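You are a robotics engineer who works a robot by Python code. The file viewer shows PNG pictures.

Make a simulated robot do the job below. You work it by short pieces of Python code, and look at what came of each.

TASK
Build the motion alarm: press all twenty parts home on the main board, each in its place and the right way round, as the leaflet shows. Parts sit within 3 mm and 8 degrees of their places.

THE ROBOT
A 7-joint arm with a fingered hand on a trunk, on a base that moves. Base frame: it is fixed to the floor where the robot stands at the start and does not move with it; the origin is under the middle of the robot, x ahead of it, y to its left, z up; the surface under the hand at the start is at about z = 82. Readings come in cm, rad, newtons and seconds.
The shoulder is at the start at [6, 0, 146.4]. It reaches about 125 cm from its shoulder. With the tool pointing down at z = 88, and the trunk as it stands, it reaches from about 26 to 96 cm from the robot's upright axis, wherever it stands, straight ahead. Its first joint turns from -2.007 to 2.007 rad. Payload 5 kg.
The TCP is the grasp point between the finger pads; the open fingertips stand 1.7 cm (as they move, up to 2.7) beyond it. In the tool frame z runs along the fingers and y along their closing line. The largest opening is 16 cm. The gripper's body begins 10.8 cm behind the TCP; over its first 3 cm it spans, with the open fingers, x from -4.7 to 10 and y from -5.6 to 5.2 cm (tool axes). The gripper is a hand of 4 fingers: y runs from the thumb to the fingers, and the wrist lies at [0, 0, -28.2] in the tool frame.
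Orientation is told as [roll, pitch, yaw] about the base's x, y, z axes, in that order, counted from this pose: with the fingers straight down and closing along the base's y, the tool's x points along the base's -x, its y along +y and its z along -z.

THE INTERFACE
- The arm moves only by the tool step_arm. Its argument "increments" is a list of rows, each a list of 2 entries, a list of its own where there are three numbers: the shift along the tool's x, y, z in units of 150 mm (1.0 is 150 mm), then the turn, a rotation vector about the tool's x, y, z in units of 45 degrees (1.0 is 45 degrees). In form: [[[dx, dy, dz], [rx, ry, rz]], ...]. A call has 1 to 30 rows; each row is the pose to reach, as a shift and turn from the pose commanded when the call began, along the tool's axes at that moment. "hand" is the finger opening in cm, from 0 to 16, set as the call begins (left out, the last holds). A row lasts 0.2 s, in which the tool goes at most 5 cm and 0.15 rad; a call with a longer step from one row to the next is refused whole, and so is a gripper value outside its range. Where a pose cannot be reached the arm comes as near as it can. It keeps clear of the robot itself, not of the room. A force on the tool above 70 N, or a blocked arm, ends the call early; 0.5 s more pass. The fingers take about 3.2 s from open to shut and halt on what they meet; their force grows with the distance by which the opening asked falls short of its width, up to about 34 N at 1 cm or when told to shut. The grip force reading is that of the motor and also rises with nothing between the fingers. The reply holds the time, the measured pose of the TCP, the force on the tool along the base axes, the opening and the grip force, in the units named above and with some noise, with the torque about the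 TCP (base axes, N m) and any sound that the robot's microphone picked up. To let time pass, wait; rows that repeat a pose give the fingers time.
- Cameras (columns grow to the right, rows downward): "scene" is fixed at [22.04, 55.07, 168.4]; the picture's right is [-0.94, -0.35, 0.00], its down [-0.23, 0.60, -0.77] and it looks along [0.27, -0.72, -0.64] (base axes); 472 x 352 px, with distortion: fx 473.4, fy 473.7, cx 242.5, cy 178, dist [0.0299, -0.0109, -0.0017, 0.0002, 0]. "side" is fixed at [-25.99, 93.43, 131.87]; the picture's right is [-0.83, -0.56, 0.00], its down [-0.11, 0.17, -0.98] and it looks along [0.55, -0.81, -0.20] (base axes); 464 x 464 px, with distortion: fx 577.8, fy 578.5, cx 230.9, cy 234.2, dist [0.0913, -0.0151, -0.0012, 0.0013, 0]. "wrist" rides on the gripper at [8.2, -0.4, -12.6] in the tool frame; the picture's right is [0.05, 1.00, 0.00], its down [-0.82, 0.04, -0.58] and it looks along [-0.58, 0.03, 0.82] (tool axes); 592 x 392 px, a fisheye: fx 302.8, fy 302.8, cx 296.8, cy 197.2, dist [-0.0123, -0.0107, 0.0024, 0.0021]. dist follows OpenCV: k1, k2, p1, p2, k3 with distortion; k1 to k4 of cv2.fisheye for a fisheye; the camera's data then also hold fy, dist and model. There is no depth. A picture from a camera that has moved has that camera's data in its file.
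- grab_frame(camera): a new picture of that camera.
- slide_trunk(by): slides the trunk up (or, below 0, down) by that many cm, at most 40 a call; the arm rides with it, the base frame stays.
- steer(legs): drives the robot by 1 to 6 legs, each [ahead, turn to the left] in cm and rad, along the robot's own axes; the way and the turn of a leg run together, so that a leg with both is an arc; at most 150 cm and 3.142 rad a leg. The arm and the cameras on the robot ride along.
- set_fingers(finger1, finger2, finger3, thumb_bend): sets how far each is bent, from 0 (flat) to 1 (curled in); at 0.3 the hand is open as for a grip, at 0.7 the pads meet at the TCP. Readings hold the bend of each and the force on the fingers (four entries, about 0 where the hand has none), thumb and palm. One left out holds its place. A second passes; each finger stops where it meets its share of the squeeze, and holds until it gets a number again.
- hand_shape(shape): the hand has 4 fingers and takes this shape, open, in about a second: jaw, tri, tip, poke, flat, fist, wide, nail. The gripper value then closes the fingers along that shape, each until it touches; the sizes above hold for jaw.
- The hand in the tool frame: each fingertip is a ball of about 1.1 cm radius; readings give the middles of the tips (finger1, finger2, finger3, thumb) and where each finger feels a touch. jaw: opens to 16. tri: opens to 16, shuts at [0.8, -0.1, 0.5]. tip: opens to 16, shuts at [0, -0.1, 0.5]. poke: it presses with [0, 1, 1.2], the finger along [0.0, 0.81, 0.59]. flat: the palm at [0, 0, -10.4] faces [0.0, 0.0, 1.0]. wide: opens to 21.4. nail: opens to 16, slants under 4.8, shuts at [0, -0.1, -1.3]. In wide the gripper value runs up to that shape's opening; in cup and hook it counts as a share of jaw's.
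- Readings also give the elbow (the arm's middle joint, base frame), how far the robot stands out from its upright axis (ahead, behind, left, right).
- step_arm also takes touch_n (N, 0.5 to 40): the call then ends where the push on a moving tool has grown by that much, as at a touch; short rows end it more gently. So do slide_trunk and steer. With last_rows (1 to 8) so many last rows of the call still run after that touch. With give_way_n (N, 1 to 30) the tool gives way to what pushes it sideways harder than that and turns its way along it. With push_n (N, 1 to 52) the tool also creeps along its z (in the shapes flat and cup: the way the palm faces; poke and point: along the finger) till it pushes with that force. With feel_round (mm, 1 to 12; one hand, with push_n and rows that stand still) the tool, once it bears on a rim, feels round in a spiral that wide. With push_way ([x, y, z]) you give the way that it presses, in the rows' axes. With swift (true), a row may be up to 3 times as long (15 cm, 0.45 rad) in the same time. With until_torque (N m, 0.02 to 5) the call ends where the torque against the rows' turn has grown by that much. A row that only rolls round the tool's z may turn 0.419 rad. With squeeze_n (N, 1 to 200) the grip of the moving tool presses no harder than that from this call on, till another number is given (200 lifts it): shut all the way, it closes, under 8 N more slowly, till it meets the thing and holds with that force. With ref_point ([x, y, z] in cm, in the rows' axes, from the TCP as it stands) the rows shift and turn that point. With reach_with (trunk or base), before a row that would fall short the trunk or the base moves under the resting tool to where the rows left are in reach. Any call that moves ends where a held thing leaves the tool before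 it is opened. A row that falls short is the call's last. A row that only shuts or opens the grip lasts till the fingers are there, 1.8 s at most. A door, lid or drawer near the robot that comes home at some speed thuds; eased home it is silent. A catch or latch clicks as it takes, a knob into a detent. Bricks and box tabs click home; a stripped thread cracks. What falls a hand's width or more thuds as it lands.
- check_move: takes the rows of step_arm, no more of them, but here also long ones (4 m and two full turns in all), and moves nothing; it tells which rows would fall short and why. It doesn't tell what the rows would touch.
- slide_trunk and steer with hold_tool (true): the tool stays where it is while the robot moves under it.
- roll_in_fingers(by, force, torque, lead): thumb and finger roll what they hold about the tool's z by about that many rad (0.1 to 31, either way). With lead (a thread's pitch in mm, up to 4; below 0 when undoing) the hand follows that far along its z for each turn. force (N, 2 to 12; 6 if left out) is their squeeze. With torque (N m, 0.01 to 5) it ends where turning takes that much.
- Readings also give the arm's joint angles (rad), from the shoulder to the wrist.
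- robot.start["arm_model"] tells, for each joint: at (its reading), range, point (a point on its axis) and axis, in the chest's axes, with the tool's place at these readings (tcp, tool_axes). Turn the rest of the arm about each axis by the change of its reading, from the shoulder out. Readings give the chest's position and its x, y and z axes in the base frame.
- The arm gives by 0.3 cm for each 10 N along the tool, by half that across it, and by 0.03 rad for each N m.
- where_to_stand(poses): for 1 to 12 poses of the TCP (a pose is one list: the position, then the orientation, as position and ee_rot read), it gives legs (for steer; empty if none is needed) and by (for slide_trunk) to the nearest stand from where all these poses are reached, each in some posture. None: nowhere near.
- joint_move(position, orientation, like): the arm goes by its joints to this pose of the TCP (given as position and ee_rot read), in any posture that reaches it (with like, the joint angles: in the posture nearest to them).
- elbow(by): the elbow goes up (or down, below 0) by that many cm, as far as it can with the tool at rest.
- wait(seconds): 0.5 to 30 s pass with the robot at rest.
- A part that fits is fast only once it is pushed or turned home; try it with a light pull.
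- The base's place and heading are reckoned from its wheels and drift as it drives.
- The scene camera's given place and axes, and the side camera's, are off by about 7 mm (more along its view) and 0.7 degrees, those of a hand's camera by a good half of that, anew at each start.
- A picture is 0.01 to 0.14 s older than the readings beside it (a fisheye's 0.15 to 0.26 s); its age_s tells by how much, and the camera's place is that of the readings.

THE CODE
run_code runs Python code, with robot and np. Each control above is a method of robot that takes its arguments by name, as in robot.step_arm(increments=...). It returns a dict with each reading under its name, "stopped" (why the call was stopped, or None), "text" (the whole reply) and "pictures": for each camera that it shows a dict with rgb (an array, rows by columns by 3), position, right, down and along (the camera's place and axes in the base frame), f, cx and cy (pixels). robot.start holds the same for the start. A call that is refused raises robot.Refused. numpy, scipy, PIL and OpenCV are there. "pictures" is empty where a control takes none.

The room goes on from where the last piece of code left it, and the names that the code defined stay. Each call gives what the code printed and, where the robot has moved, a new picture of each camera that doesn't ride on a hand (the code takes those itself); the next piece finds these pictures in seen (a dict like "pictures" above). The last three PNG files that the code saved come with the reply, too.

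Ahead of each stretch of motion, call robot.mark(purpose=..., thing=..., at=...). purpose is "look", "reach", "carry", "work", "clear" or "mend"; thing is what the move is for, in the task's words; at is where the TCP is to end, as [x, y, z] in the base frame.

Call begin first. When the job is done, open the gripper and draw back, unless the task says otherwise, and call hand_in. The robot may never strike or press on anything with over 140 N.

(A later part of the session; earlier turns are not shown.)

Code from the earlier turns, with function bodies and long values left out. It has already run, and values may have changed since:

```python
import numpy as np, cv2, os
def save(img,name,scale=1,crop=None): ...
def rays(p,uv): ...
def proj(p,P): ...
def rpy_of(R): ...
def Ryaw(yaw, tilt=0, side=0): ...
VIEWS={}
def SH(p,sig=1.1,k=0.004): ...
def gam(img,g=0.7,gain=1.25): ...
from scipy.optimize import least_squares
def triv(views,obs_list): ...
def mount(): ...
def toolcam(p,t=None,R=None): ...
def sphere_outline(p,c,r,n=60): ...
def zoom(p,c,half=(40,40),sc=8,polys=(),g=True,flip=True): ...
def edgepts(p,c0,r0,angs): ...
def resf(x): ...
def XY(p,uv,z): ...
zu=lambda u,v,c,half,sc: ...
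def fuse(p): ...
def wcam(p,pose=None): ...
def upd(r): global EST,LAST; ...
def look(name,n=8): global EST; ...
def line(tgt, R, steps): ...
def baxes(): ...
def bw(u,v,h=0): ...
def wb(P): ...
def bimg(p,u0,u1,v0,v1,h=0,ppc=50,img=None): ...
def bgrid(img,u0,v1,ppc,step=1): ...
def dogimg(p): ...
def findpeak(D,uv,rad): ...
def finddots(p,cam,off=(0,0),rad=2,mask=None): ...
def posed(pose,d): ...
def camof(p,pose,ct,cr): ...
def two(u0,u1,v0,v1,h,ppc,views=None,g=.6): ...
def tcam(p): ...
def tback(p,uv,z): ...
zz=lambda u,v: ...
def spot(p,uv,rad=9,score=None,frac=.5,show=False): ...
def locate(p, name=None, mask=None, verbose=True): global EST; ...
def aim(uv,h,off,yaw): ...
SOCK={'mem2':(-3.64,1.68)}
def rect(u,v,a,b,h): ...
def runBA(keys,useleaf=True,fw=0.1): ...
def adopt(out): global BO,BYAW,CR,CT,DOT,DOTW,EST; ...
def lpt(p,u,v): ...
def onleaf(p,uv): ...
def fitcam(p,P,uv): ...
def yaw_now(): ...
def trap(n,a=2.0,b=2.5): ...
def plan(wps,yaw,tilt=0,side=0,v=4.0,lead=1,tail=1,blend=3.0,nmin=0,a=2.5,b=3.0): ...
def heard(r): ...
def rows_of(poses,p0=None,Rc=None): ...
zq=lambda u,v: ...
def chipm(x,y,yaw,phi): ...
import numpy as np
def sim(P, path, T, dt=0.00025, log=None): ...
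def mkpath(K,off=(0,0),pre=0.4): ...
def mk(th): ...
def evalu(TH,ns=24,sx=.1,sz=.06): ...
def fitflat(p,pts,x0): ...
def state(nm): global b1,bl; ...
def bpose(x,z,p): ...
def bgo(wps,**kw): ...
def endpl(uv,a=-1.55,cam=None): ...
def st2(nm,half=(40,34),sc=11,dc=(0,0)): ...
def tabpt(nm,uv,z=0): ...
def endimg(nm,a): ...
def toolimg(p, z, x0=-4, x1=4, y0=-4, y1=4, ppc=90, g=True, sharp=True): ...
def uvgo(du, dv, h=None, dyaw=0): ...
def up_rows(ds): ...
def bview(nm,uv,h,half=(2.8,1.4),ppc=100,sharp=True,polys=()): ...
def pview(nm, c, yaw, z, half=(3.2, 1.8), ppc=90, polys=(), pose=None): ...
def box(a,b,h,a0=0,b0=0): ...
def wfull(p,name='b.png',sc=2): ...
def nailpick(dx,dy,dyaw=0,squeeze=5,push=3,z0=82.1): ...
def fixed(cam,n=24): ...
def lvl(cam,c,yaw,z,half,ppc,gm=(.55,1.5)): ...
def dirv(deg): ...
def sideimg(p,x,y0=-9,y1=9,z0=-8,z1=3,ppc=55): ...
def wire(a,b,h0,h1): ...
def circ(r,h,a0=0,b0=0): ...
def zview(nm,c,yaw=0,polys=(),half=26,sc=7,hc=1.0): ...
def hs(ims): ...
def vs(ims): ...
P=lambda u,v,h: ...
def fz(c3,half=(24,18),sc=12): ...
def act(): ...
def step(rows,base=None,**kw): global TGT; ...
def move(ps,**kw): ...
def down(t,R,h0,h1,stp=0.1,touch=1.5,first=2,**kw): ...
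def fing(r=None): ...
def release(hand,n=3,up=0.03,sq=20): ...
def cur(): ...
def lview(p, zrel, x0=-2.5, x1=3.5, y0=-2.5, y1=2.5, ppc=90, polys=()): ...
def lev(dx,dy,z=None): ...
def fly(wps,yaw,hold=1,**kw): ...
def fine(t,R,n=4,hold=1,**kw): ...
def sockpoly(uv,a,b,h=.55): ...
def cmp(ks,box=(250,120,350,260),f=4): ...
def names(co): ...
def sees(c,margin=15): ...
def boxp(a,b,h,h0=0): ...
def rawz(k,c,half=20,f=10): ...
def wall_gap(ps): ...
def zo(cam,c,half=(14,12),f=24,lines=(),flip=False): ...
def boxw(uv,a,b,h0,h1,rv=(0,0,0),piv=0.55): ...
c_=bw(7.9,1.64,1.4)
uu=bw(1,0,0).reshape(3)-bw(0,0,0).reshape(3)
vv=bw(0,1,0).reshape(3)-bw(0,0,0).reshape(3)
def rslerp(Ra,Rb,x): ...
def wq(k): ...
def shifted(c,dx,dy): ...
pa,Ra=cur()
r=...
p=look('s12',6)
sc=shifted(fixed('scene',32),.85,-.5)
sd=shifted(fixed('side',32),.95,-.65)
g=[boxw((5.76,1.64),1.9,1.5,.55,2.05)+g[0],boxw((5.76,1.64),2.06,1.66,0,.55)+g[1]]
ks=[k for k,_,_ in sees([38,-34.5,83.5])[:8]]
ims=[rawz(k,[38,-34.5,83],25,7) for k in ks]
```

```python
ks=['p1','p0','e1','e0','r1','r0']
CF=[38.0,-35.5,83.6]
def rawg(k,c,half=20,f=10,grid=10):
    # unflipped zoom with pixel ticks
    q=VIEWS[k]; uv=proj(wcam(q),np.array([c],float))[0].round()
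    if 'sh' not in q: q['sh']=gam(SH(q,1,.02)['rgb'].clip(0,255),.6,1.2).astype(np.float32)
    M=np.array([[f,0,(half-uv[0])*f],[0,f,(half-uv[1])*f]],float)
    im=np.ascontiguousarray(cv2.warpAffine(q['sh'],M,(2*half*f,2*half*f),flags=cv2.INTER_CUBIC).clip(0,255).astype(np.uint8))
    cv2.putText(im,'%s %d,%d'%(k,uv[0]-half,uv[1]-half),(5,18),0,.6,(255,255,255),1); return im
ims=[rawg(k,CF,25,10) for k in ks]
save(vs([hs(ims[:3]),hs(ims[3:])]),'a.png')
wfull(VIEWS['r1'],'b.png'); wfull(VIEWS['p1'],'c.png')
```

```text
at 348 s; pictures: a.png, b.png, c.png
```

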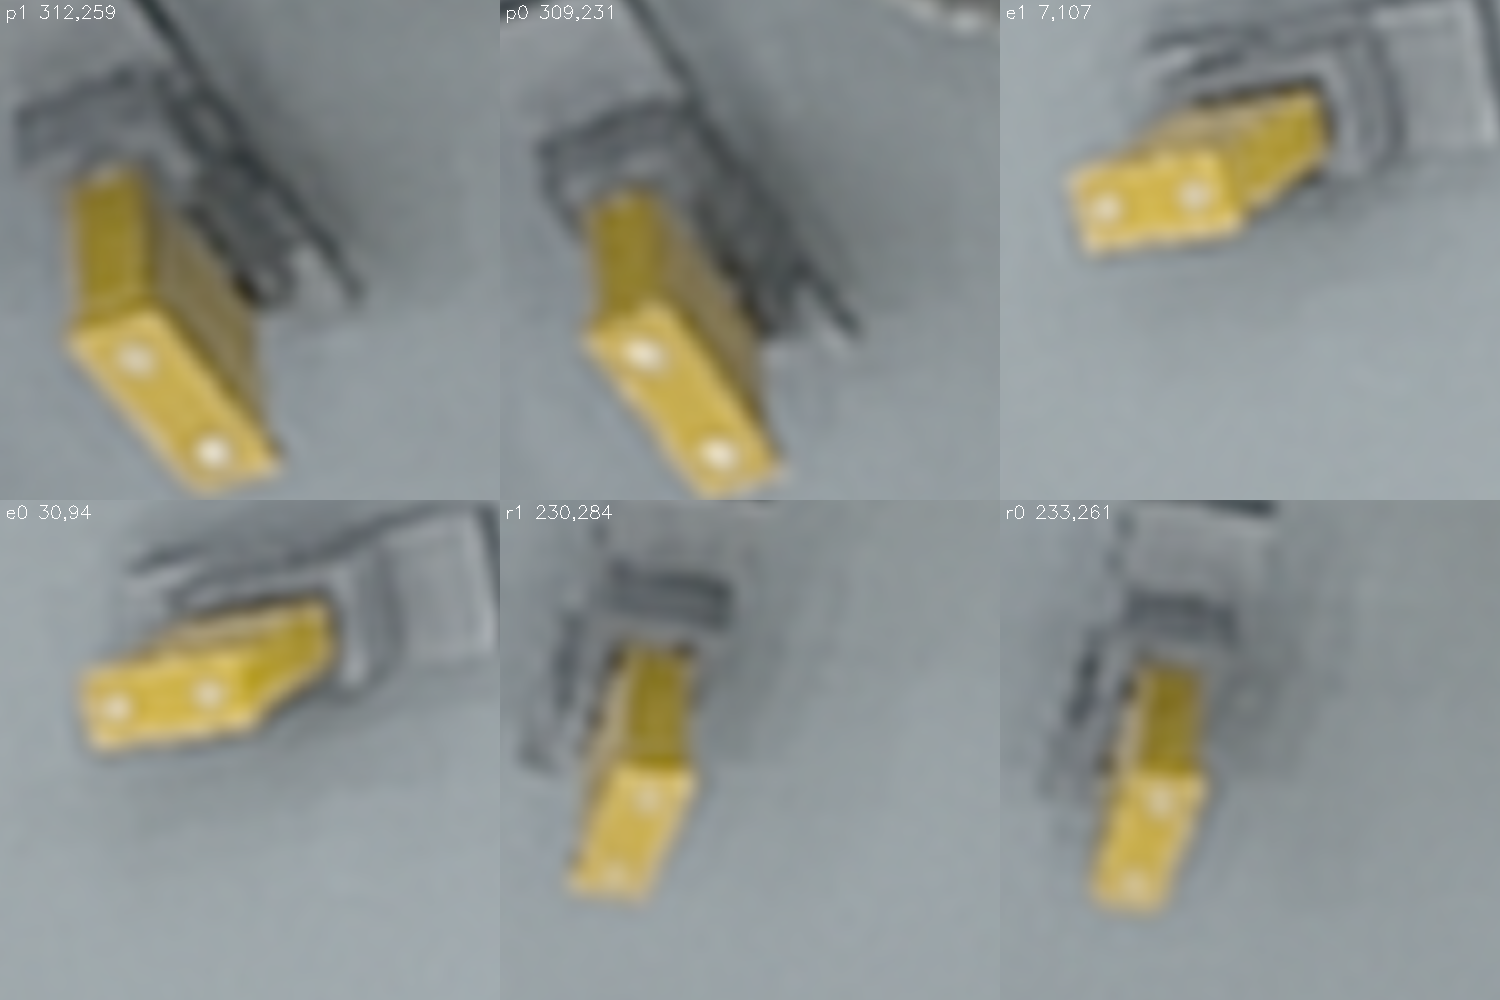

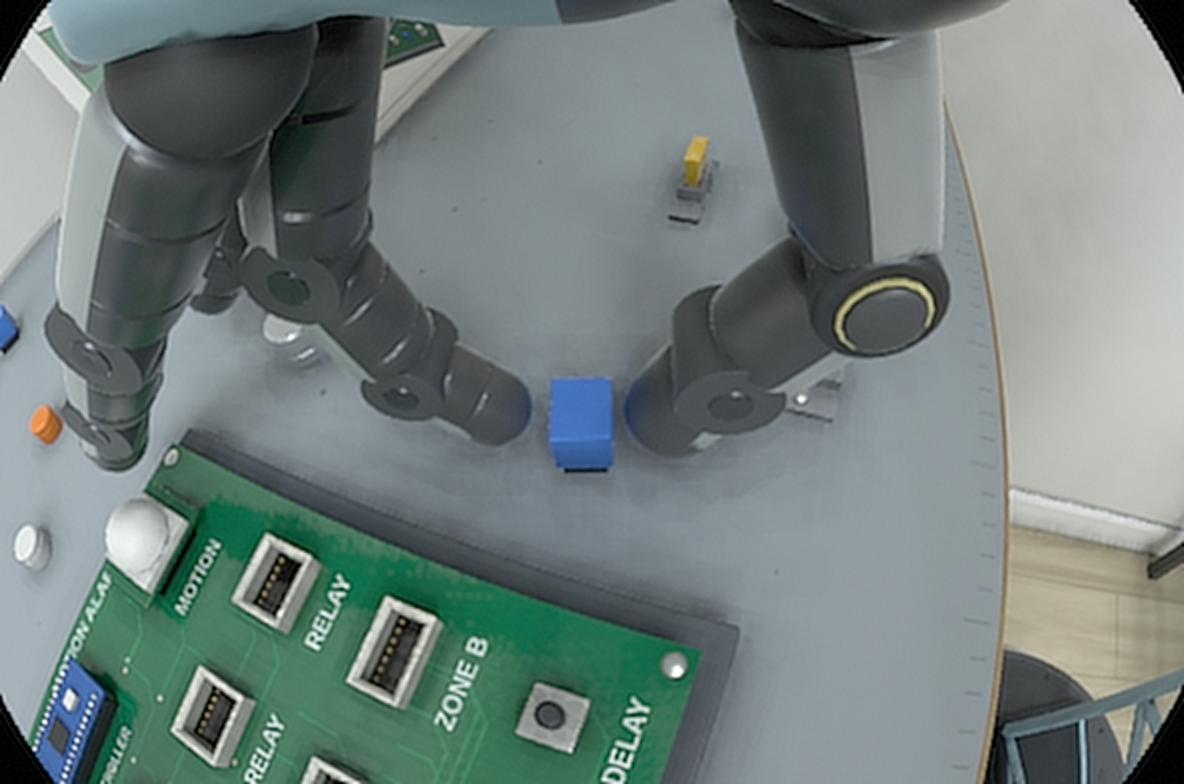

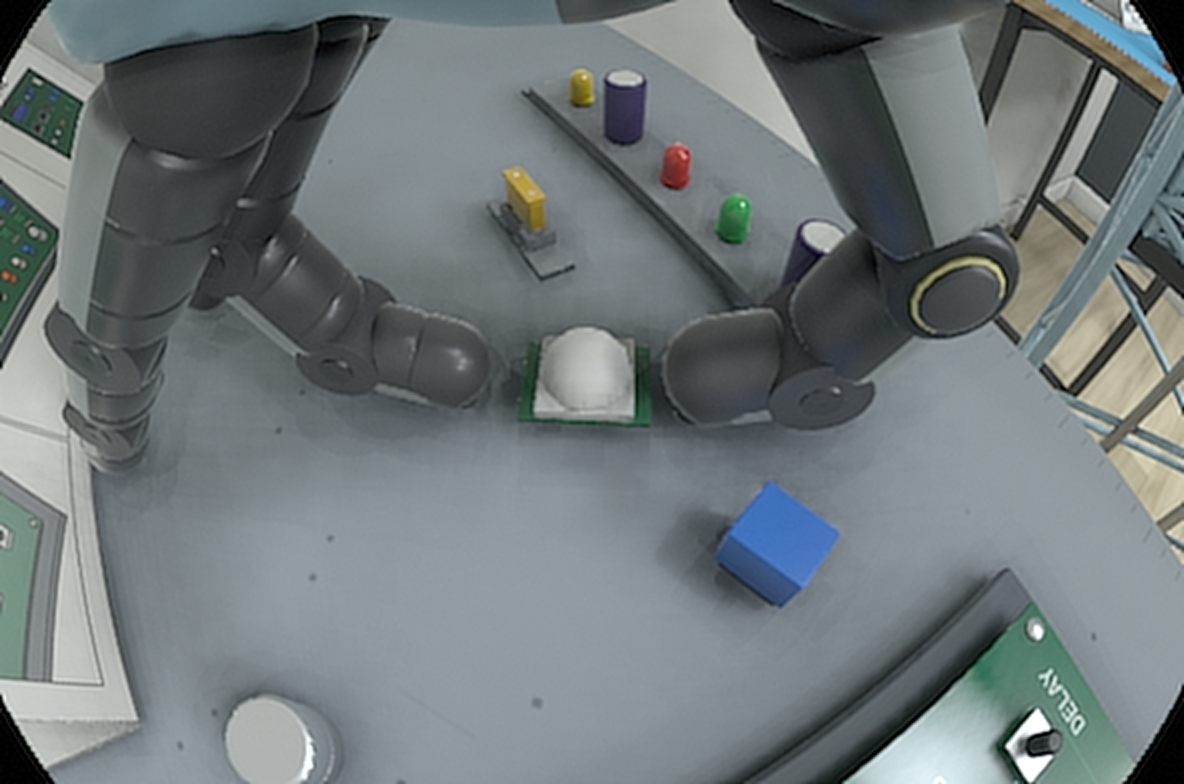

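```python
o1={'p1':(325.6,294.8),'p0':(323.3,266.3),'e1':(26.5,126.5),'e0':(50.9,113.3),'r1':(244.7,313.7)}
o2={'p1':(333.2,304.2),'p0':(331.0,276.3),'e1':(17.5,127.7),'e0':(41.7,114.7),'r1':(241.5,321.5)}
V_={k:wcam(VIEWS[k]) for k in o1}
X_,e_=triv(V_,[o1,o2]); print(X_.round(2),{k:v.round(1).tolist() for k,v in e_.items()}, [k for k in o1 if 'pose0' in VIEWS[k]])
FU=X_.mean(0); d_=X_[1]-X_[0]; FY=np.degrees(np.arctan2(d_[1],d_[0])); print(FU,FY,np.linalg.norm(d_))
ims=[pview(k,FU[:2],FY,FU[2],half=(2.6,1.8),ppc=90) for k in ('p1','e1','r1','c1_down')]
save(vs([hs(ims[:2]),hs(ims[2:])]),'a.png')
print(SOCK)
ims=[bview(k,(-1.42,-2.125),0.55,half=(2,1.2),ppc=110) for k in ('rl1b','b5','e0','d8','s3','r4')]
save(vs([hs(ims[:3]),hs(ims[3:])]),'b.png')
```

```text
[[ 37.34 -35.12  84.24]
 [ 37.05 -36.25  84.25]] {'p1': [[-0.4, 0.1], [-0.1, 0.3]], 'p0': [[-0.4, -1.0], [-0.8, -0.9]], 'e1': [[-1.1, 0.1], [-1.0, 0.2]], 'e0': [[-1.0, -0.1], [-1.3, -0.0]], 'r1': [[1.4, -1.0], [1.4, -1.3]]} ['e1', 'e0']
[ 37.19412237 -35.68527169  84.24651399] -104.79200082806939 1.1667836523141233
{'mem2': (-3.58, 1.655), 'mem1': (-8.73, 1.66), 'ctrl': (1.99, 5.97), 'motion': (8.76, 5.98), 'sounder': (1.43, 1.655), 'relay1': (5.76, 1.64), 'relay2': (9.72, 1.64), 'zoneA': (5.38, -2.125), 'zoneB': (9.5, -2.125), 'fuse': (-1.42, -2.125), 'cap1': (-9.7, -2.125), 'cap2': (-5.92, -2.125), 'red': (-9.9, -5.85), 'yellow': (-7.15, -5.85), 'green': (-4.37, -5.85), 'arm': (-0.78, -5.85), 'test': (2.38, -5.85), 'stop': (5.52, -5.85), 'delay': (9.45, -5.85), 'disp': (-6.68, 5.83)}
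at 348 s; pictures: a.png, b.png
```

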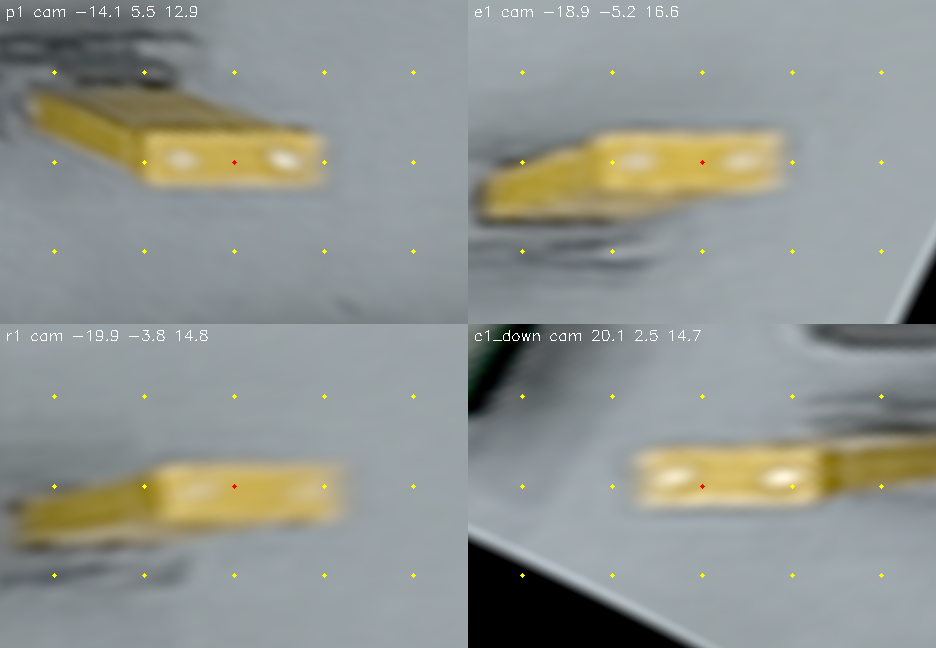

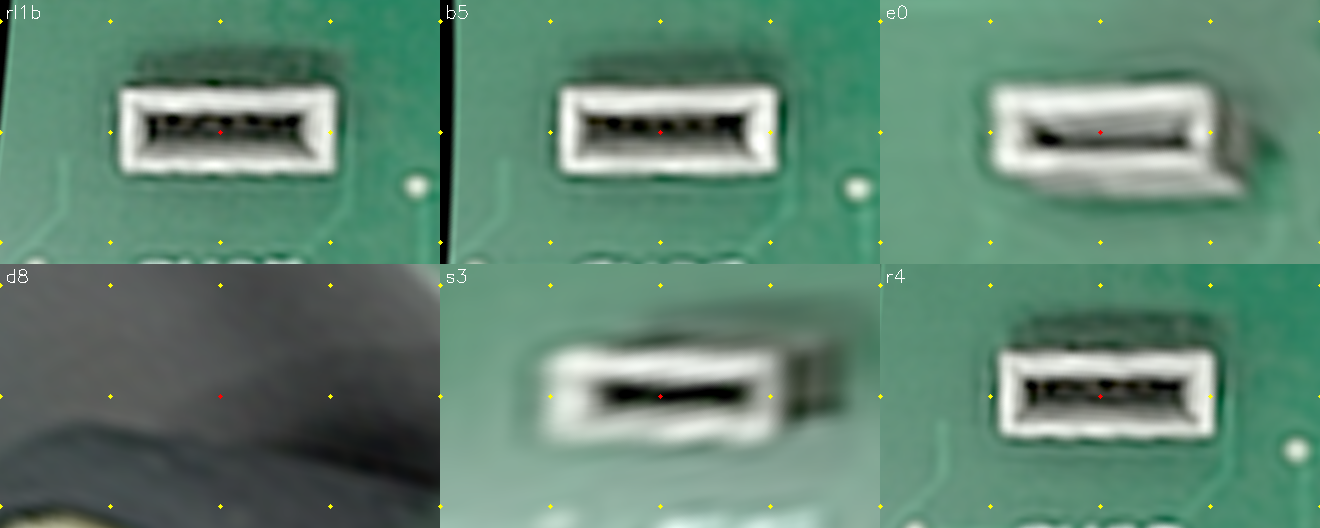

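```python
SOCK['fuse']=(-1.35,-2.10)
robot.mark(purpose="reach", thing="fuse", at=[37.2,-35.7,84.25])
c0=cur()[0]
r=fly([c0+[0,0,2.2],[38.0,-34.3,89.3],[37.2,-35.7,86.8]],75.4,side=3,v=3.5,blend=2.0,hand=2.0,squeeze_n=20); fing()
p=look('f1',8); wfull(p,'b.png')
save(hs([pview('f1',FU[:2],FY,FU[2],half=(2.6,2.2),ppc=90),lview(p,p['pose'][0][2]-FU[2],-2.2,2.2,-2.5,2.5)]),'a.png')
print(p['pose'][0].round(2),np.degrees(rpy_of(p['pose'][1])).round(1))
```

```text
10 rows; gaps [31.5 23.9  9.3] | every row is in reach
t 350.8 pos [37.28, -35.94, 86.73] rpy [ 3.   0.1 75.5] F [0.6, -0.1, -0.8] T [-0.02, 0.01, -0.01] w 1.89 g 0.0 stop None
[[3.0, 12.33, -1.45], [0.01, 2.04, 0.59], [-2.96, 12.24, -1.32], [-0.02, -2.32, 0.4]] [0.0, 0.1, 0.0, 0.1, 0.1, 0.1] None
[ 37.27 -35.97  86.75] [ 3.1  0.1 75.5]
at 351 s; pictures: scene, side, b.png, a.png
```

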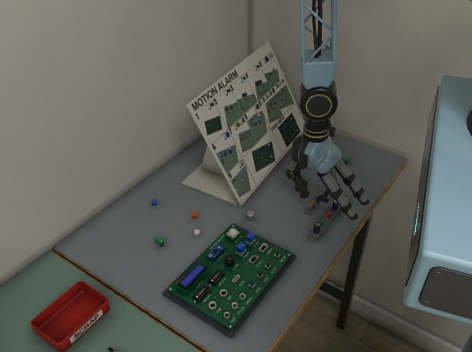

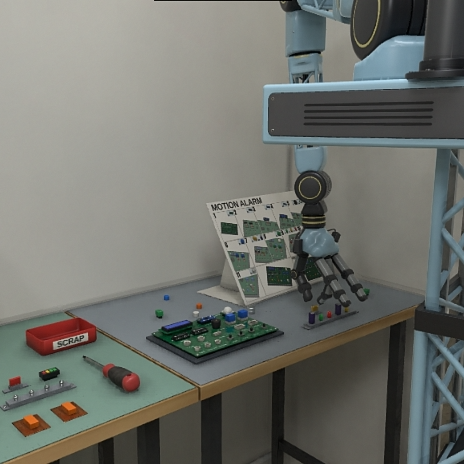

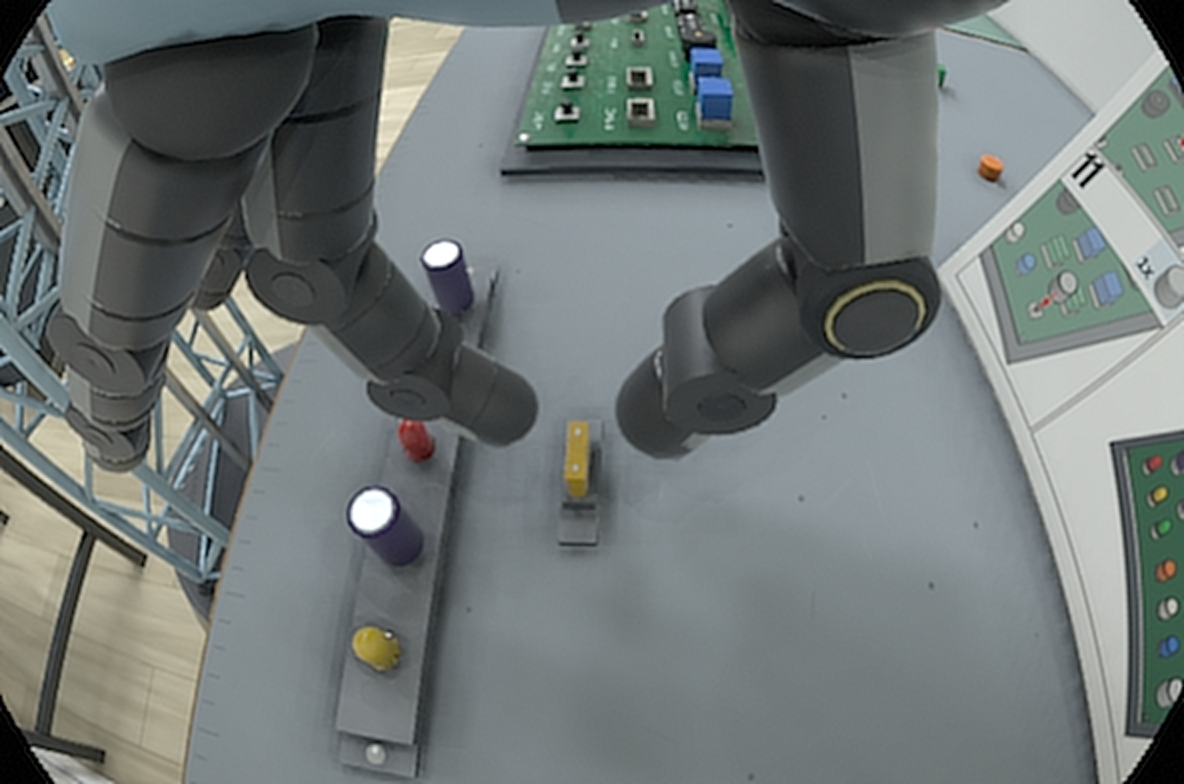

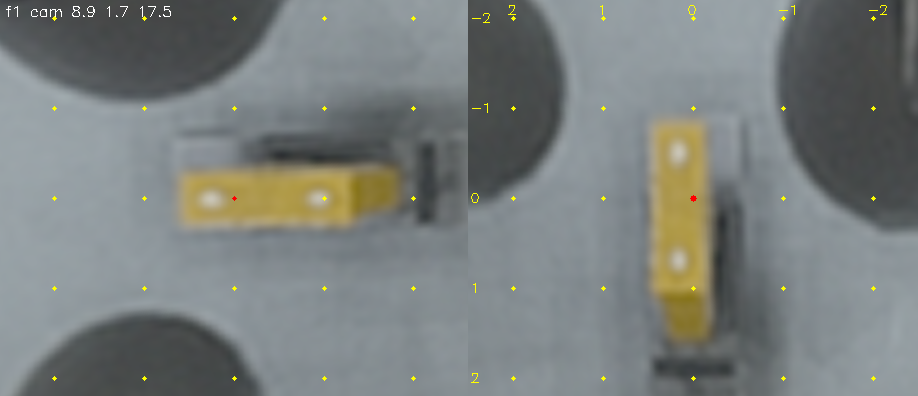

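```python
tq=lev(0.03,0.15,84.15); Rq=Ryaw(75.4,0,3)
r=fine(tq,Rq,n=5,hold=1,touch_n=3); fing()
r=step([[[0,0,0],[0,0,0]]]*6,hand=0.0,squeeze_n=2.7); fing()
p=look('f2',6)
save(hs([lview(p,p['pose'][0][2]-84.13,-2.2,2.2,-2.5,2.5),cmp(['f2'],box=(250,130,350,229))]),'a.png'); print(p['pose'][0].round(2))
```

```text
t 352.3 pos [37.21, -36.09, 84.2] rpy [ 3.   0.1 75.5] F [-0.1, -0.3, -0.6] T [0.01, -0.02, 0.01] w 1.89 g 0.0 stop None
[[3.0, 12.33, -1.45], [0.01, 2.04, 0.59], [-2.96, 12.24, -1.32], [-0.02, -2.32, 0.4]] [0.1, 0.0, 0.0, 0.0, 0.1, 0.0] None
[[3.01, 11.21, -0.45], [0.01, 1.13, 0.68], [-2.97, 11.41, -0.6], [0.04, -1.48, 0.37]] [0.1, 2.6, 0.1, 0.0, 2.2, 0.0] [None, [-0.07, 0.21, 0.57], None, [-0.07, -0.27, 0.24]]
[ 37.16 -36.02  84.23]
at 354 s; pictures: scene, side, a.png
```

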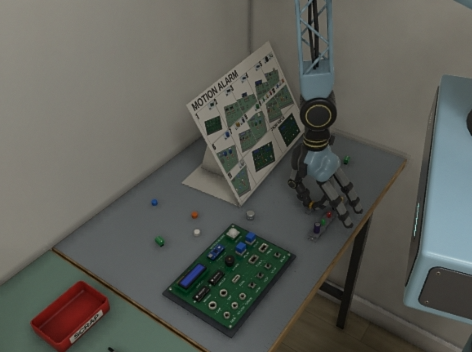

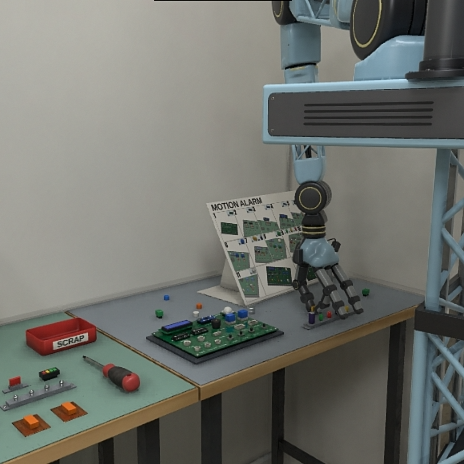

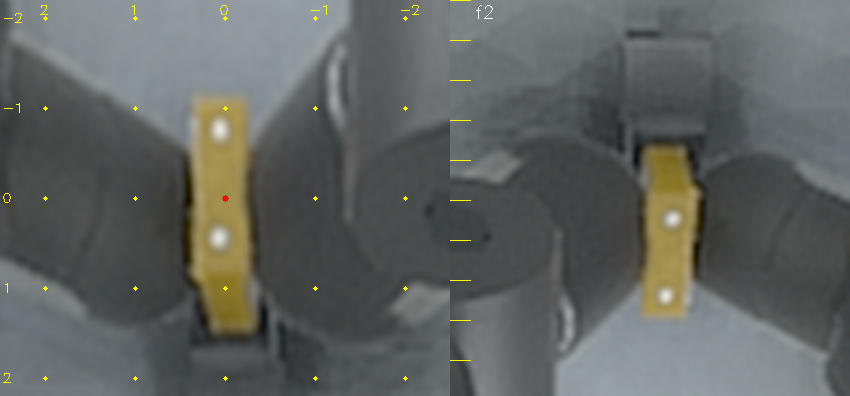

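```python
tm,_=aim(SOCK['fuse'],3.25,(-0.14,0.0),75.6); print(tm,wb(tm))
robot.mark(purpose="carry", thing="fuse", at=[float(tm[0]),float(tm[1]),85.8])
r=step([[[0,0.052*d/15,-d/15],[0,0,0]] for d in (0.2,0.6,1.2,2.0)],touch_n=4) if False else move([(cur()[0]+[0,0,d],cur()[1]) for d in (0.25,0.7,1.4)]); fing()
assert min(r['finger forces'][1],r['finger forces'][4])>1.2
c0=cur()[0]
r=fly([c0+[0,0,3.3],tm+[0,0,2.3],tm],75.6,side=3,v=3.2,blend=2.0,a=2.5,b=4); fing()
p=look('f3',8); locate(p); wfull(p,'b.png')
def fx(n=32): return shifted(fixed('scene',n),.85,-.5),shifted(fixed('side',n),.95,-.65)
def ov(k,uv,g,hc=1.4,name='a.png',plain=True):
    sc,sd=fx(); c=bw(uv[0],uv[1],hc)
    row=lambda gg:hs([zo(wq(k),c,(26,30),9,gg,True),zo(sc,c,(10,10),27,gg),zo(sd,c,(10,10),27,gg)])
    save(vs([row(()),row(g)]) if plain else row(g),name)
hT=wb(p['pose'][0])[2]; uv=SOCK['fuse']
ov('f3',uv,[boxw(uv,1.95,.6,hT-.3,hT-.1)+boxw(uv,1.8,.5,hT-1.5,hT-.3),boxw(uv,1.98,.8,0,.55)],hc=1.6)
```

```text
[46.78468337 -6.66444997 87.00573468] [-1.21000003 -2.09991177  3.25      ]
t 355.4 pos [37.21, -35.97, 85.7] rpy [ 3.   0.2 75.6] F [0.6, -0.3, -0.4] T [-0.01, -0.03, 0.01] w 0.14 g 1.7 stop None
[[3.01, 11.21, -0.45], [0.01, 1.13, 0.68], [-3.03, 11.22, -0.43], [0.04, -1.48, 0.37]] [0.1, 2.2, 0.0, 0.0, 2.2, 0.0] [None, [-0.02, 0.15, 0.6], None, [0.0, -0.33, 0.45]]
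15 rows; gaps [34.8 23.6 11.2] | every row is in reach
t 358.8 pos [46.79, -6.7, 87.02] rpy [ 3.1  0.  75.6] F [0.5, -0.5, 0.0] T [-0.03, 0.03, 0.02] w 0.14 g 2.4 stop None
[[3.01, 11.21, -0.45], [0.01, 1.13, 0.68], [-3.03, 11.22, -0.43], [0.04, -1.48, 0.37]] [0.1, 2.1, 0.0, 0.1, 2.2, 0.1] [None, [0.05, 0.22, 0.6], None, [0.02, -0.33, 0.45]]
located with 29 dots, err 0.11 shift [ 0.19 -0.04 -0.02] [-0.0004  0.0006 -0.0008] tcp uvh [-1.18 -1.93  3.22] rpy [ 3.15  0.1  75.47]
at 359 s; pictures: scene, side, b.png, a.png
```

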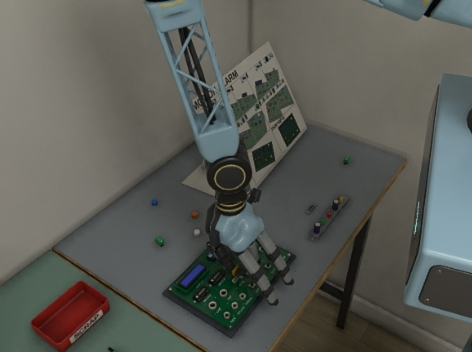

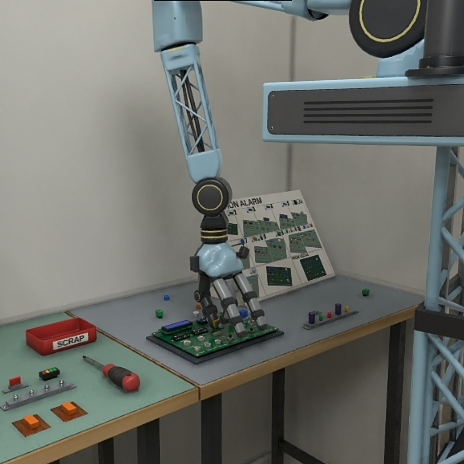

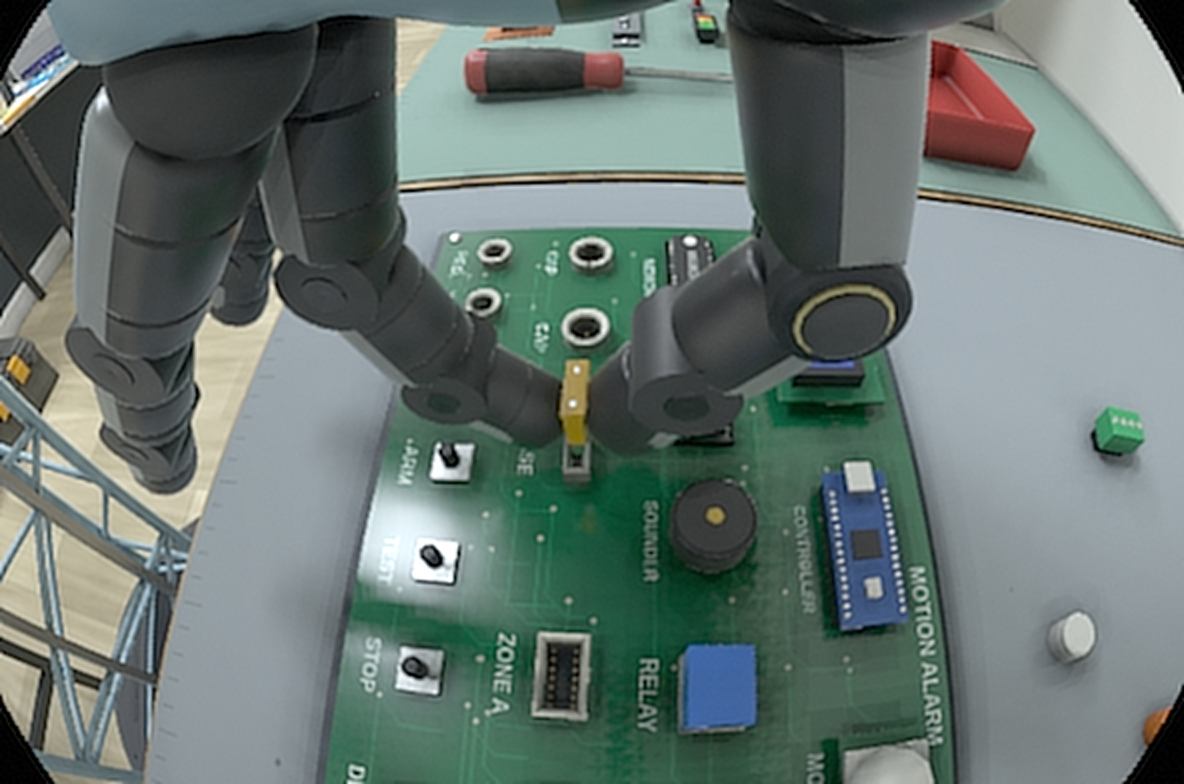

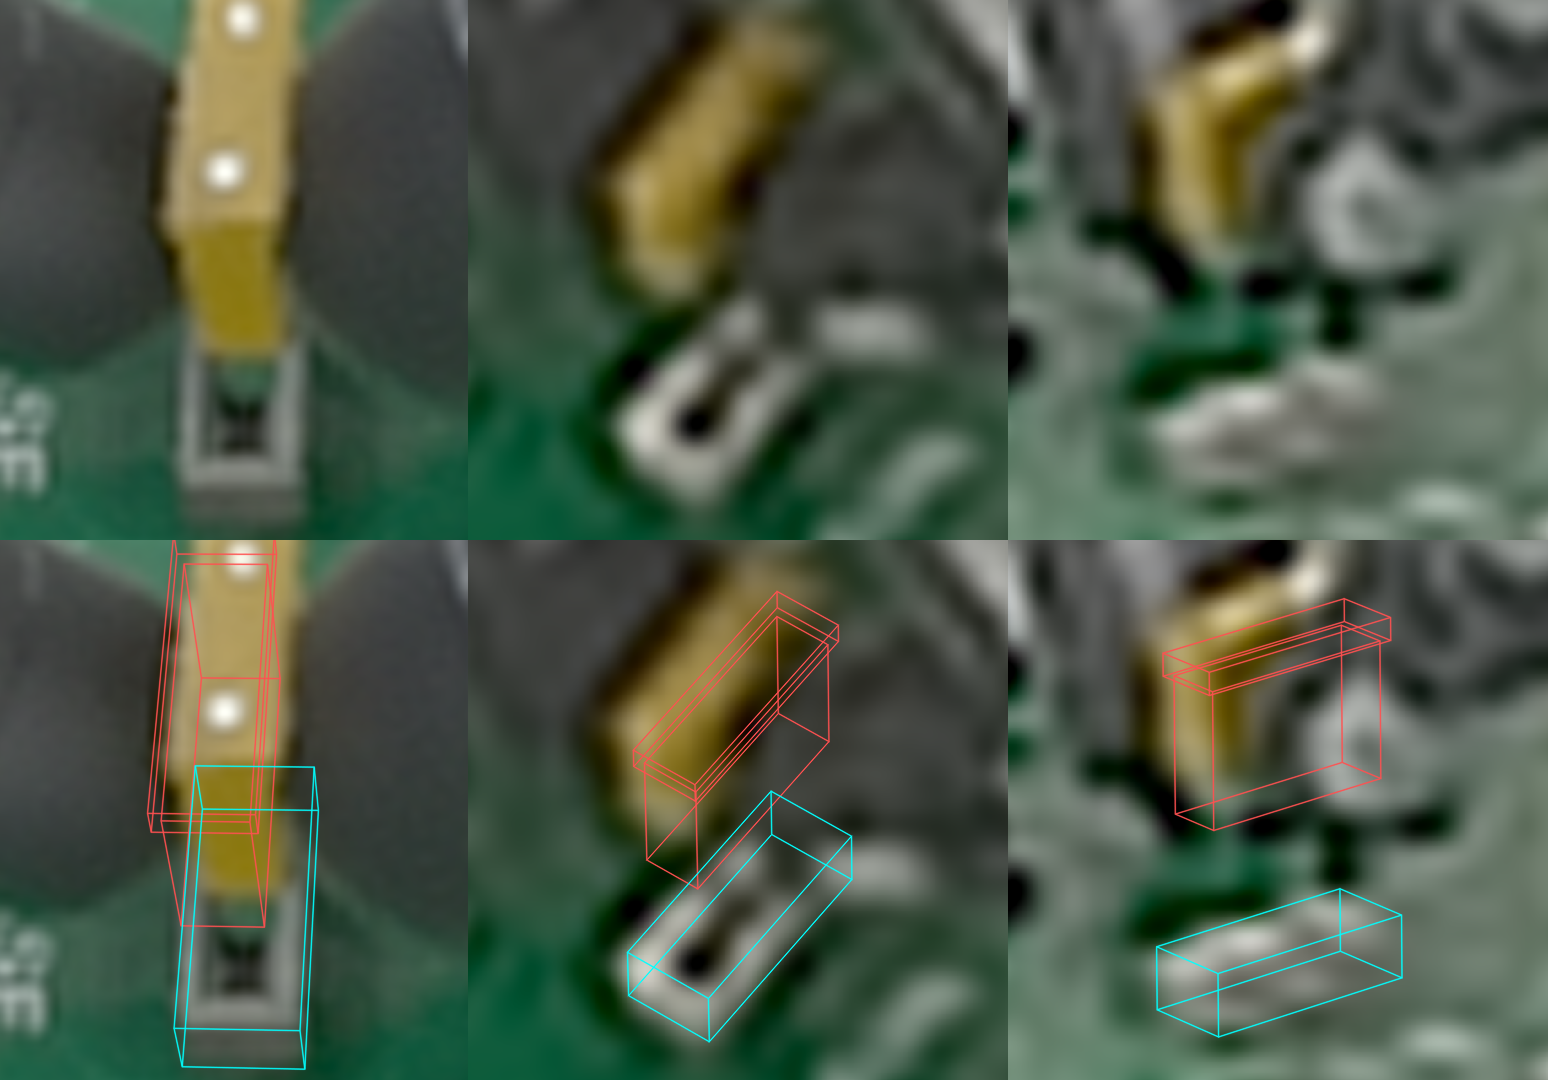

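```python
ims=[bview('f3',SOCK['fuse'],h,half=(1.9,.9),ppc=130) for h in (0.55,1.85,3.3)]
save(hs(ims),'a.png'); save(cmp(['f2','f3'],box=(270,150,330,220),f=8),'b.png')
ov('f3',uv,[boxw((uv[0]-.15,uv[1]+.15),1.95,.6,3.1,3.3)+boxw((uv[0]-.15,uv[1]+.15),1.85,.5,1.85,3.1)+boxw((uv[0]-.15,uv[1]+.15),1.4,.25,1.35,1.85),boxw(uv,1.98,.8,0,.55)],hc=2.0,name='c.png',plain=False)
```

```text
at 359 s; pictures: a.png, b.png, c.png
```

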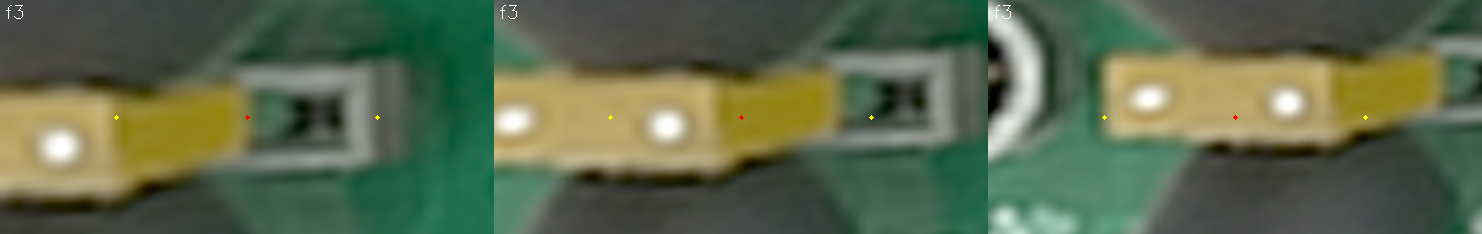

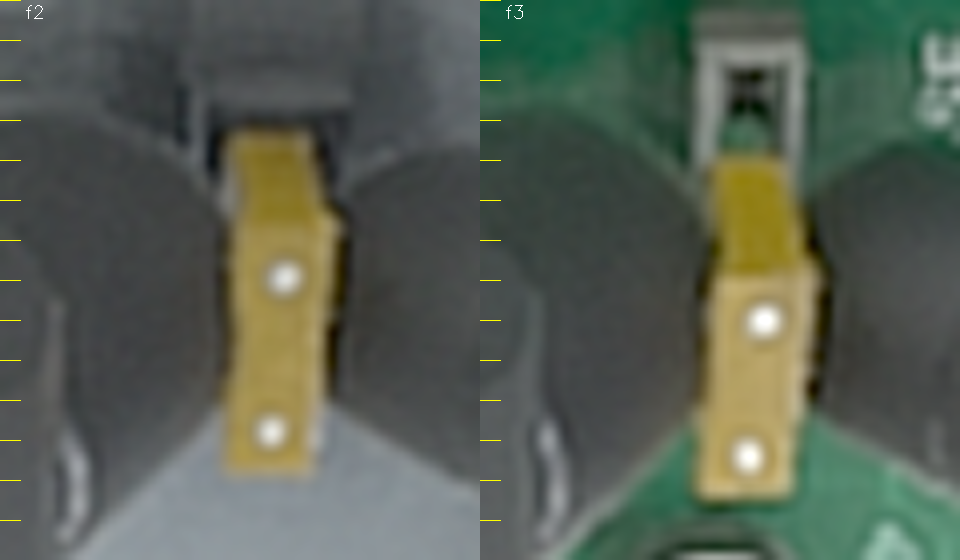

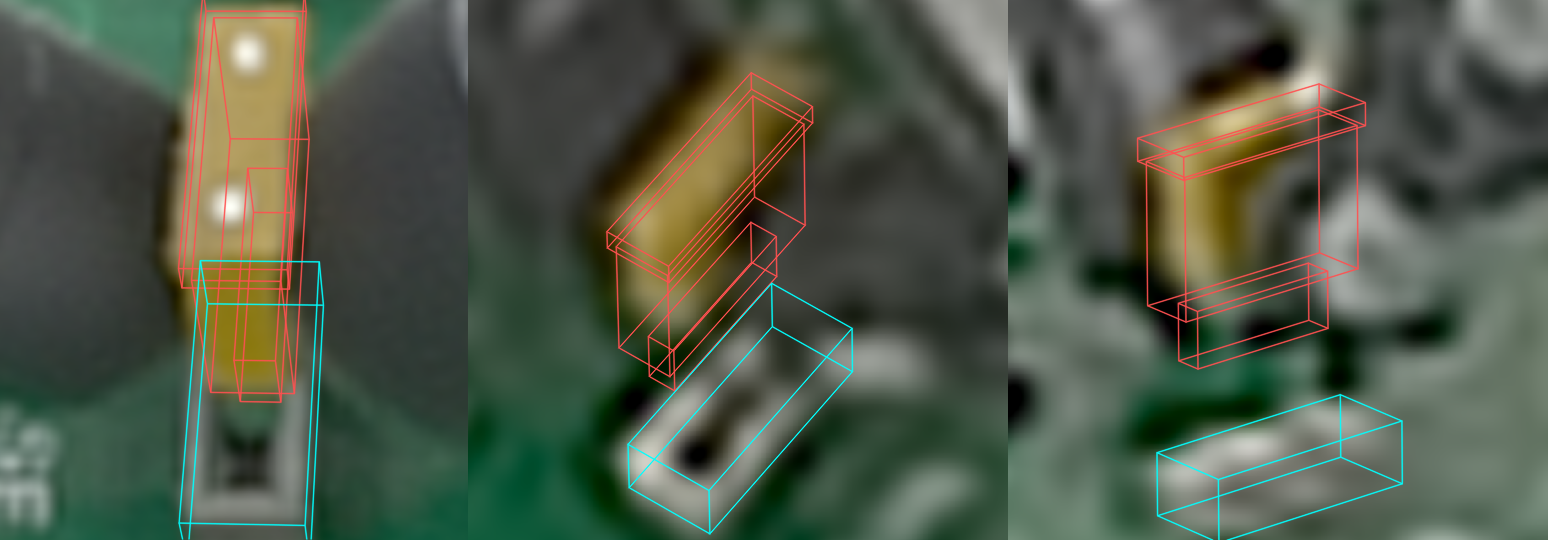

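```python
def lray(k,px):
    # rays in the level hand frame (x back toward camera, y finger side, z down), origin TCP
    q=VIEWS[k]; t,R_=q['pose']; Rl=Ryaw(np.degrees(rpy_of(R_)[2])); cam=wcam(q)
    return (cam['position']-t)@Rl, rays(cam,np.array(px,float))@Rl
def cv(x,y,box=(270,150),f=8): return (box[0]+(x+.5)/f-.5,box[1]+(y+.5)/f-.5)
o,d=lray('f2',[cv(270,473),cv(272,432),cv(285,277),cv(285,225),cv(268,131)])
zt=-0.05
P2=o+d*((zt-o[2])/d[:,2])[:,None]; print(P2.round(2))
xc=P2[1:3,0].mean(); a_=P2[:4,0]-xc; Lb=a_[3]-0.04
Hb=(o+d[4]*((xc+Lb-o[0])/d[4,0]))[2]-zt; print('centre',xc,'a',a_.round(2),'H',Hb)
o3,d3=lray('f3',[cv(265,497),cv(269,456),cv(284,320),cv(284,272),cv(268,157)])
A=np.r_[a_,Lb]; H=np.r_[0,0,0,0,Hb]
def fres(v,zc):
    x,th=v; X=x+A*np.cos(th)+H*np.sin(th); Zz=zc-A*np.sin(th)+H*np.cos(th)
    return (X-o3[0])*d3[:,2]-(Zz-o3[2])*d3[:,0]
for zc in (-0.25,-0.15,-0.05,0.05):
    s=least_squares(fres,[0,0],args=(zc,)); print(zc,'top centre x',s.x[0].round(2),'lean',np.degrees(s.x[1]).round(1),'res',s.fun.round(3),'plug bottom x',(s.x[0]+(Hb+.5)*np.sin(s.x[1])).round(2))
o4,d4=lray('f3',[cv(266,115)]); print('blade ray',[(o4+d4[0]*((z-o4[2])/d4[0,2])).round(2) for z in (1.5,1.7,1.9,2.1)])
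```

```text
[[-0.99  0.05 -0.05]
 [-0.65  0.04 -0.05]
 [ 0.55  0.05 -0.05]
 [ 0.93  0.02 -0.05]
 [ 1.58 -0.12 -0.05]]
centre -0.052154328583812415 a [-0.93 -0.6   0.6   0.98] H 1.244211926349416
-0.25 top centre x -0.19 lean 6.9 res [ 0.004 -0.024  0.002 -0.001  0.018] plug bottom x 0.02
-0.15 top centre x -0.25 lean 6.6 res [ 0.009 -0.02   0.003 -0.001  0.008] plug bottom x -0.05
-0.05 top centre x -0.32 lean 6.3 res [ 0.014 -0.016  0.005 -0.    -0.003] plug bottom x -0.13
0.05 top centre x -0.39 lean 6.1 res [ 0.02  -0.011  0.006 -0.    -0.013] plug bottom x -0.2
blade ray [array([0.84, 0.02, 1.5 ]), array([0.73, 0.05, 1.7 ]), array([0.62, 0.07, 1.9 ]), array([0.51, 0.09, 2.1 ])]
at 359 s; pictures: none, as the robot has not moved
```

```python
def pivmove(Rq,dw,n=3,zp=0.5,hold=1,**kw):
    pa,Ra=cur(); piv=pa+Ra@[0,0,zp]; ps=[]
    for x in list(1-(1-np.arange(1,n+1)/n)**1.5)+[1]*hold:
        R_=rslerp(Ra,Rq,x); ps.append((piv+x*np.array(dw)-R_@[0,0,zp],R_))
    return move(ps,**kw)
robot.mark(purpose="work", thing="fuse", at=[46.7,-6.7,85.7])
r=pivmove(Ryaw(76.6,7,3),0.05*uu-0.11*vv+[0,0,-0.55]); fing()
p=look('f4',8); locate(p); hT=wb(p['pose'][0])[2]
def fusem(uv,ht): return boxw(uv,1.92,.6,ht-.15,ht)+boxw(uv,1.85,.5,ht-1.25,ht-.15)+boxw(uv,1.4,.25,ht-1.95,ht-1.25)
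ov('f4',uv,[fusem(uv,hT+.08),boxw(uv,1.98,.8,0,.55)],hc=1.6)
```

```text
t 359.9 pos [46.74, -6.91, 86.31] rpy [ 2.8 -6.9 76.6] F [-0.1, -0.1, -0.1] T [-0.05, 0.03, 0.03] w 0.14 g 2.4 stop None
[[3.01, 11.21, -0.45], [0.01, 1.13, 0.68], [-3.03, 11.22, -0.43], [0.04, -1.48, 0.37]] [0.1, 2.1, 0.0, 0.0, 2.1, 0.0] [None, [0.01, 0.21, 0.66], None, [0.03, -0.28, 0.48]]
located with 27 dots, err 0.11 shift [0.15 0.03 0.03] [-0.0041  0.0011  0.0011] tcp uvh [-1.08 -2.02  2.65] rpy [ 2.76 -6.76 76.66]
at 360 s; pictures: scene, side, a.png
```

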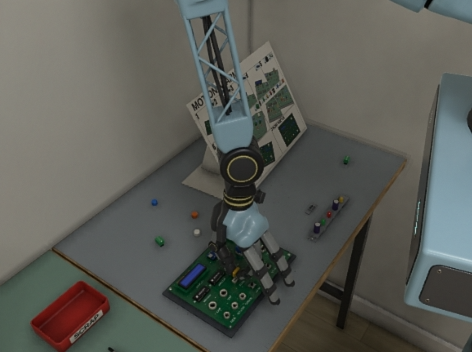

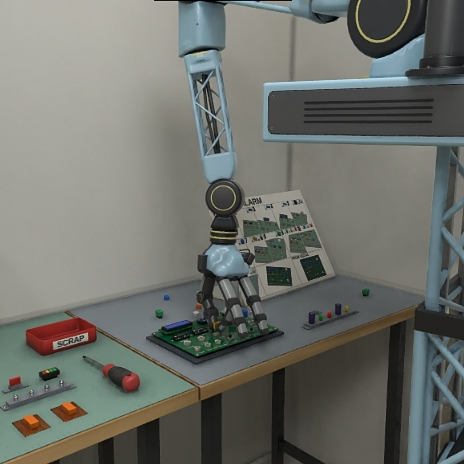

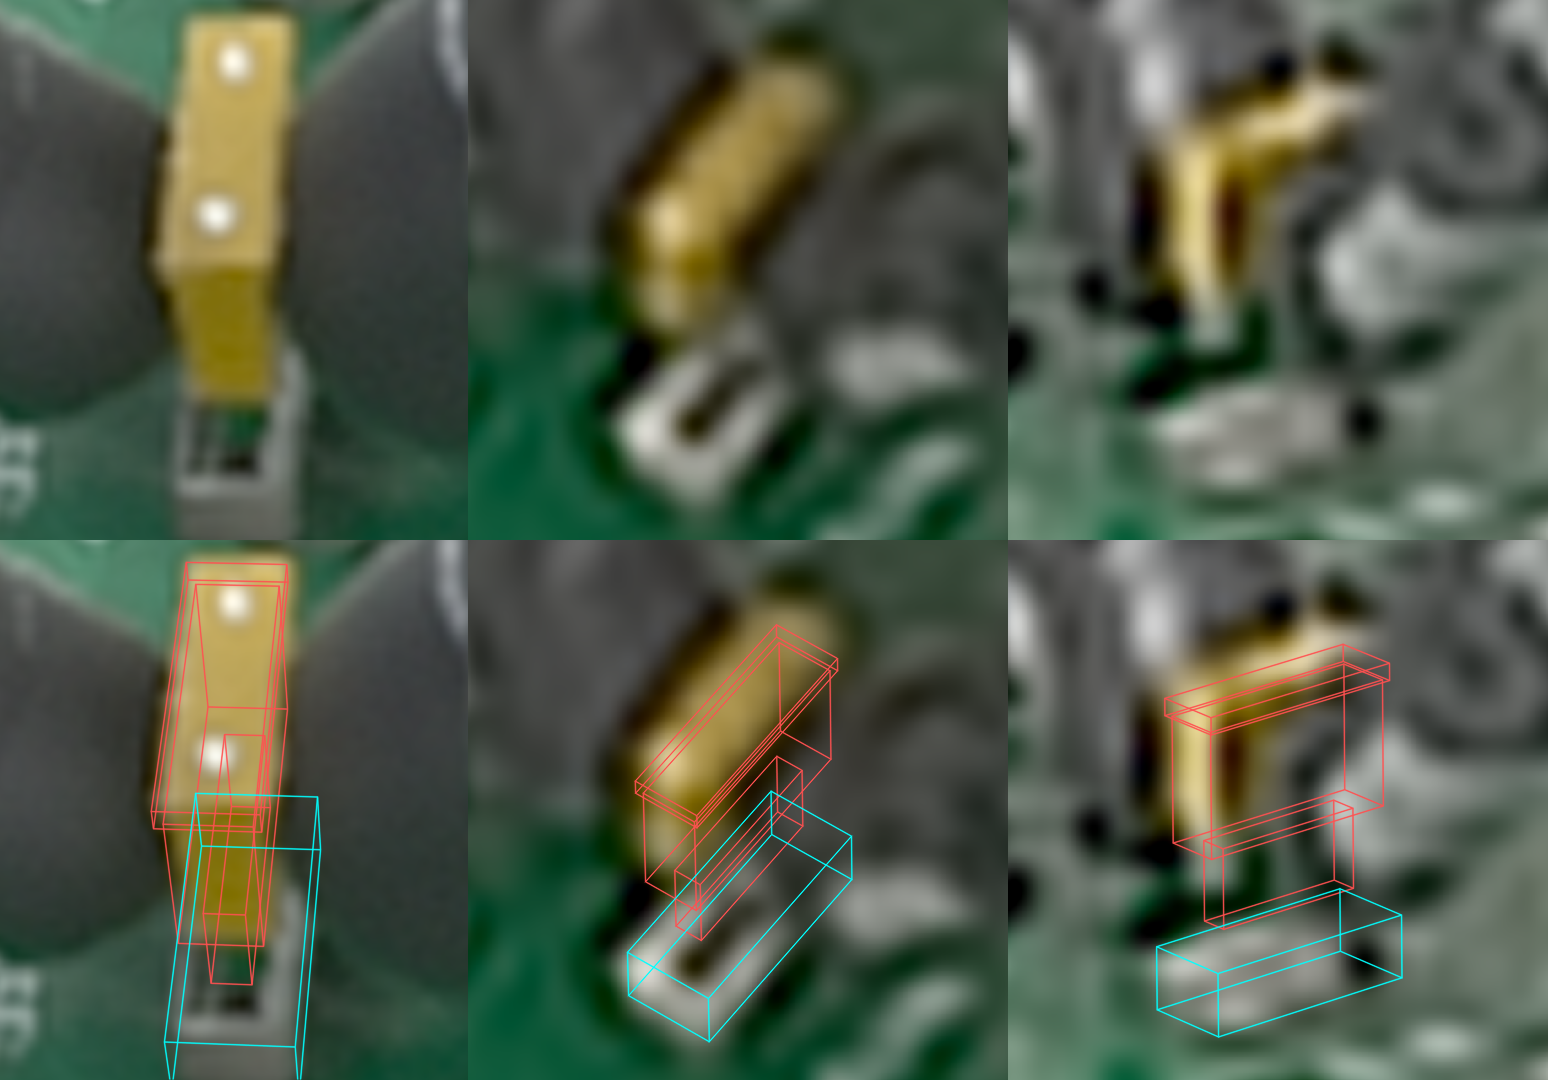

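```python
pa,Ra=cur(); tm=pa-0.04*vv
r=down(tm,Ra,pa[2]-0.1,pa[2]-1.2,stp=0.11,touch=2.5)
p=look('f5',8); locate(p); hT=wb(p['pose'][0])[2]
ov('f5',uv,[fusem(uv,hT+.15),boxw(uv,1.98,.8,0,.55)],hc=1.3)
```

```text
t 362.4 pos [46.7, -6.7, 85.69] rpy [ 2.8 -7.  76.6] F [-0.7, -0.2, -0.1] T [-0.02, -0.02, 0.0] w 0.16 g 2.7 stop stopped in row 10: the force on the tool changed by as much as was asked; the commanded pose now lies on the row's line, as far along as the tool got
[0.0, 2.6, 0.0, 0.1, 2.6, 0.0] [None, [-0.04, 0.26, 0.59], None, [0.01, -0.33, 0.52]]
located with 26 dots, err 0.12 shift [ 0.1  -0.03 -0.05] [-0.0004 -0.0015  0.0007] tcp uvh [-1.16 -2.13  1.9 ] rpy [ 2.68 -7.07 76.61]
at 362 s; pictures: scene, side, a.png
```

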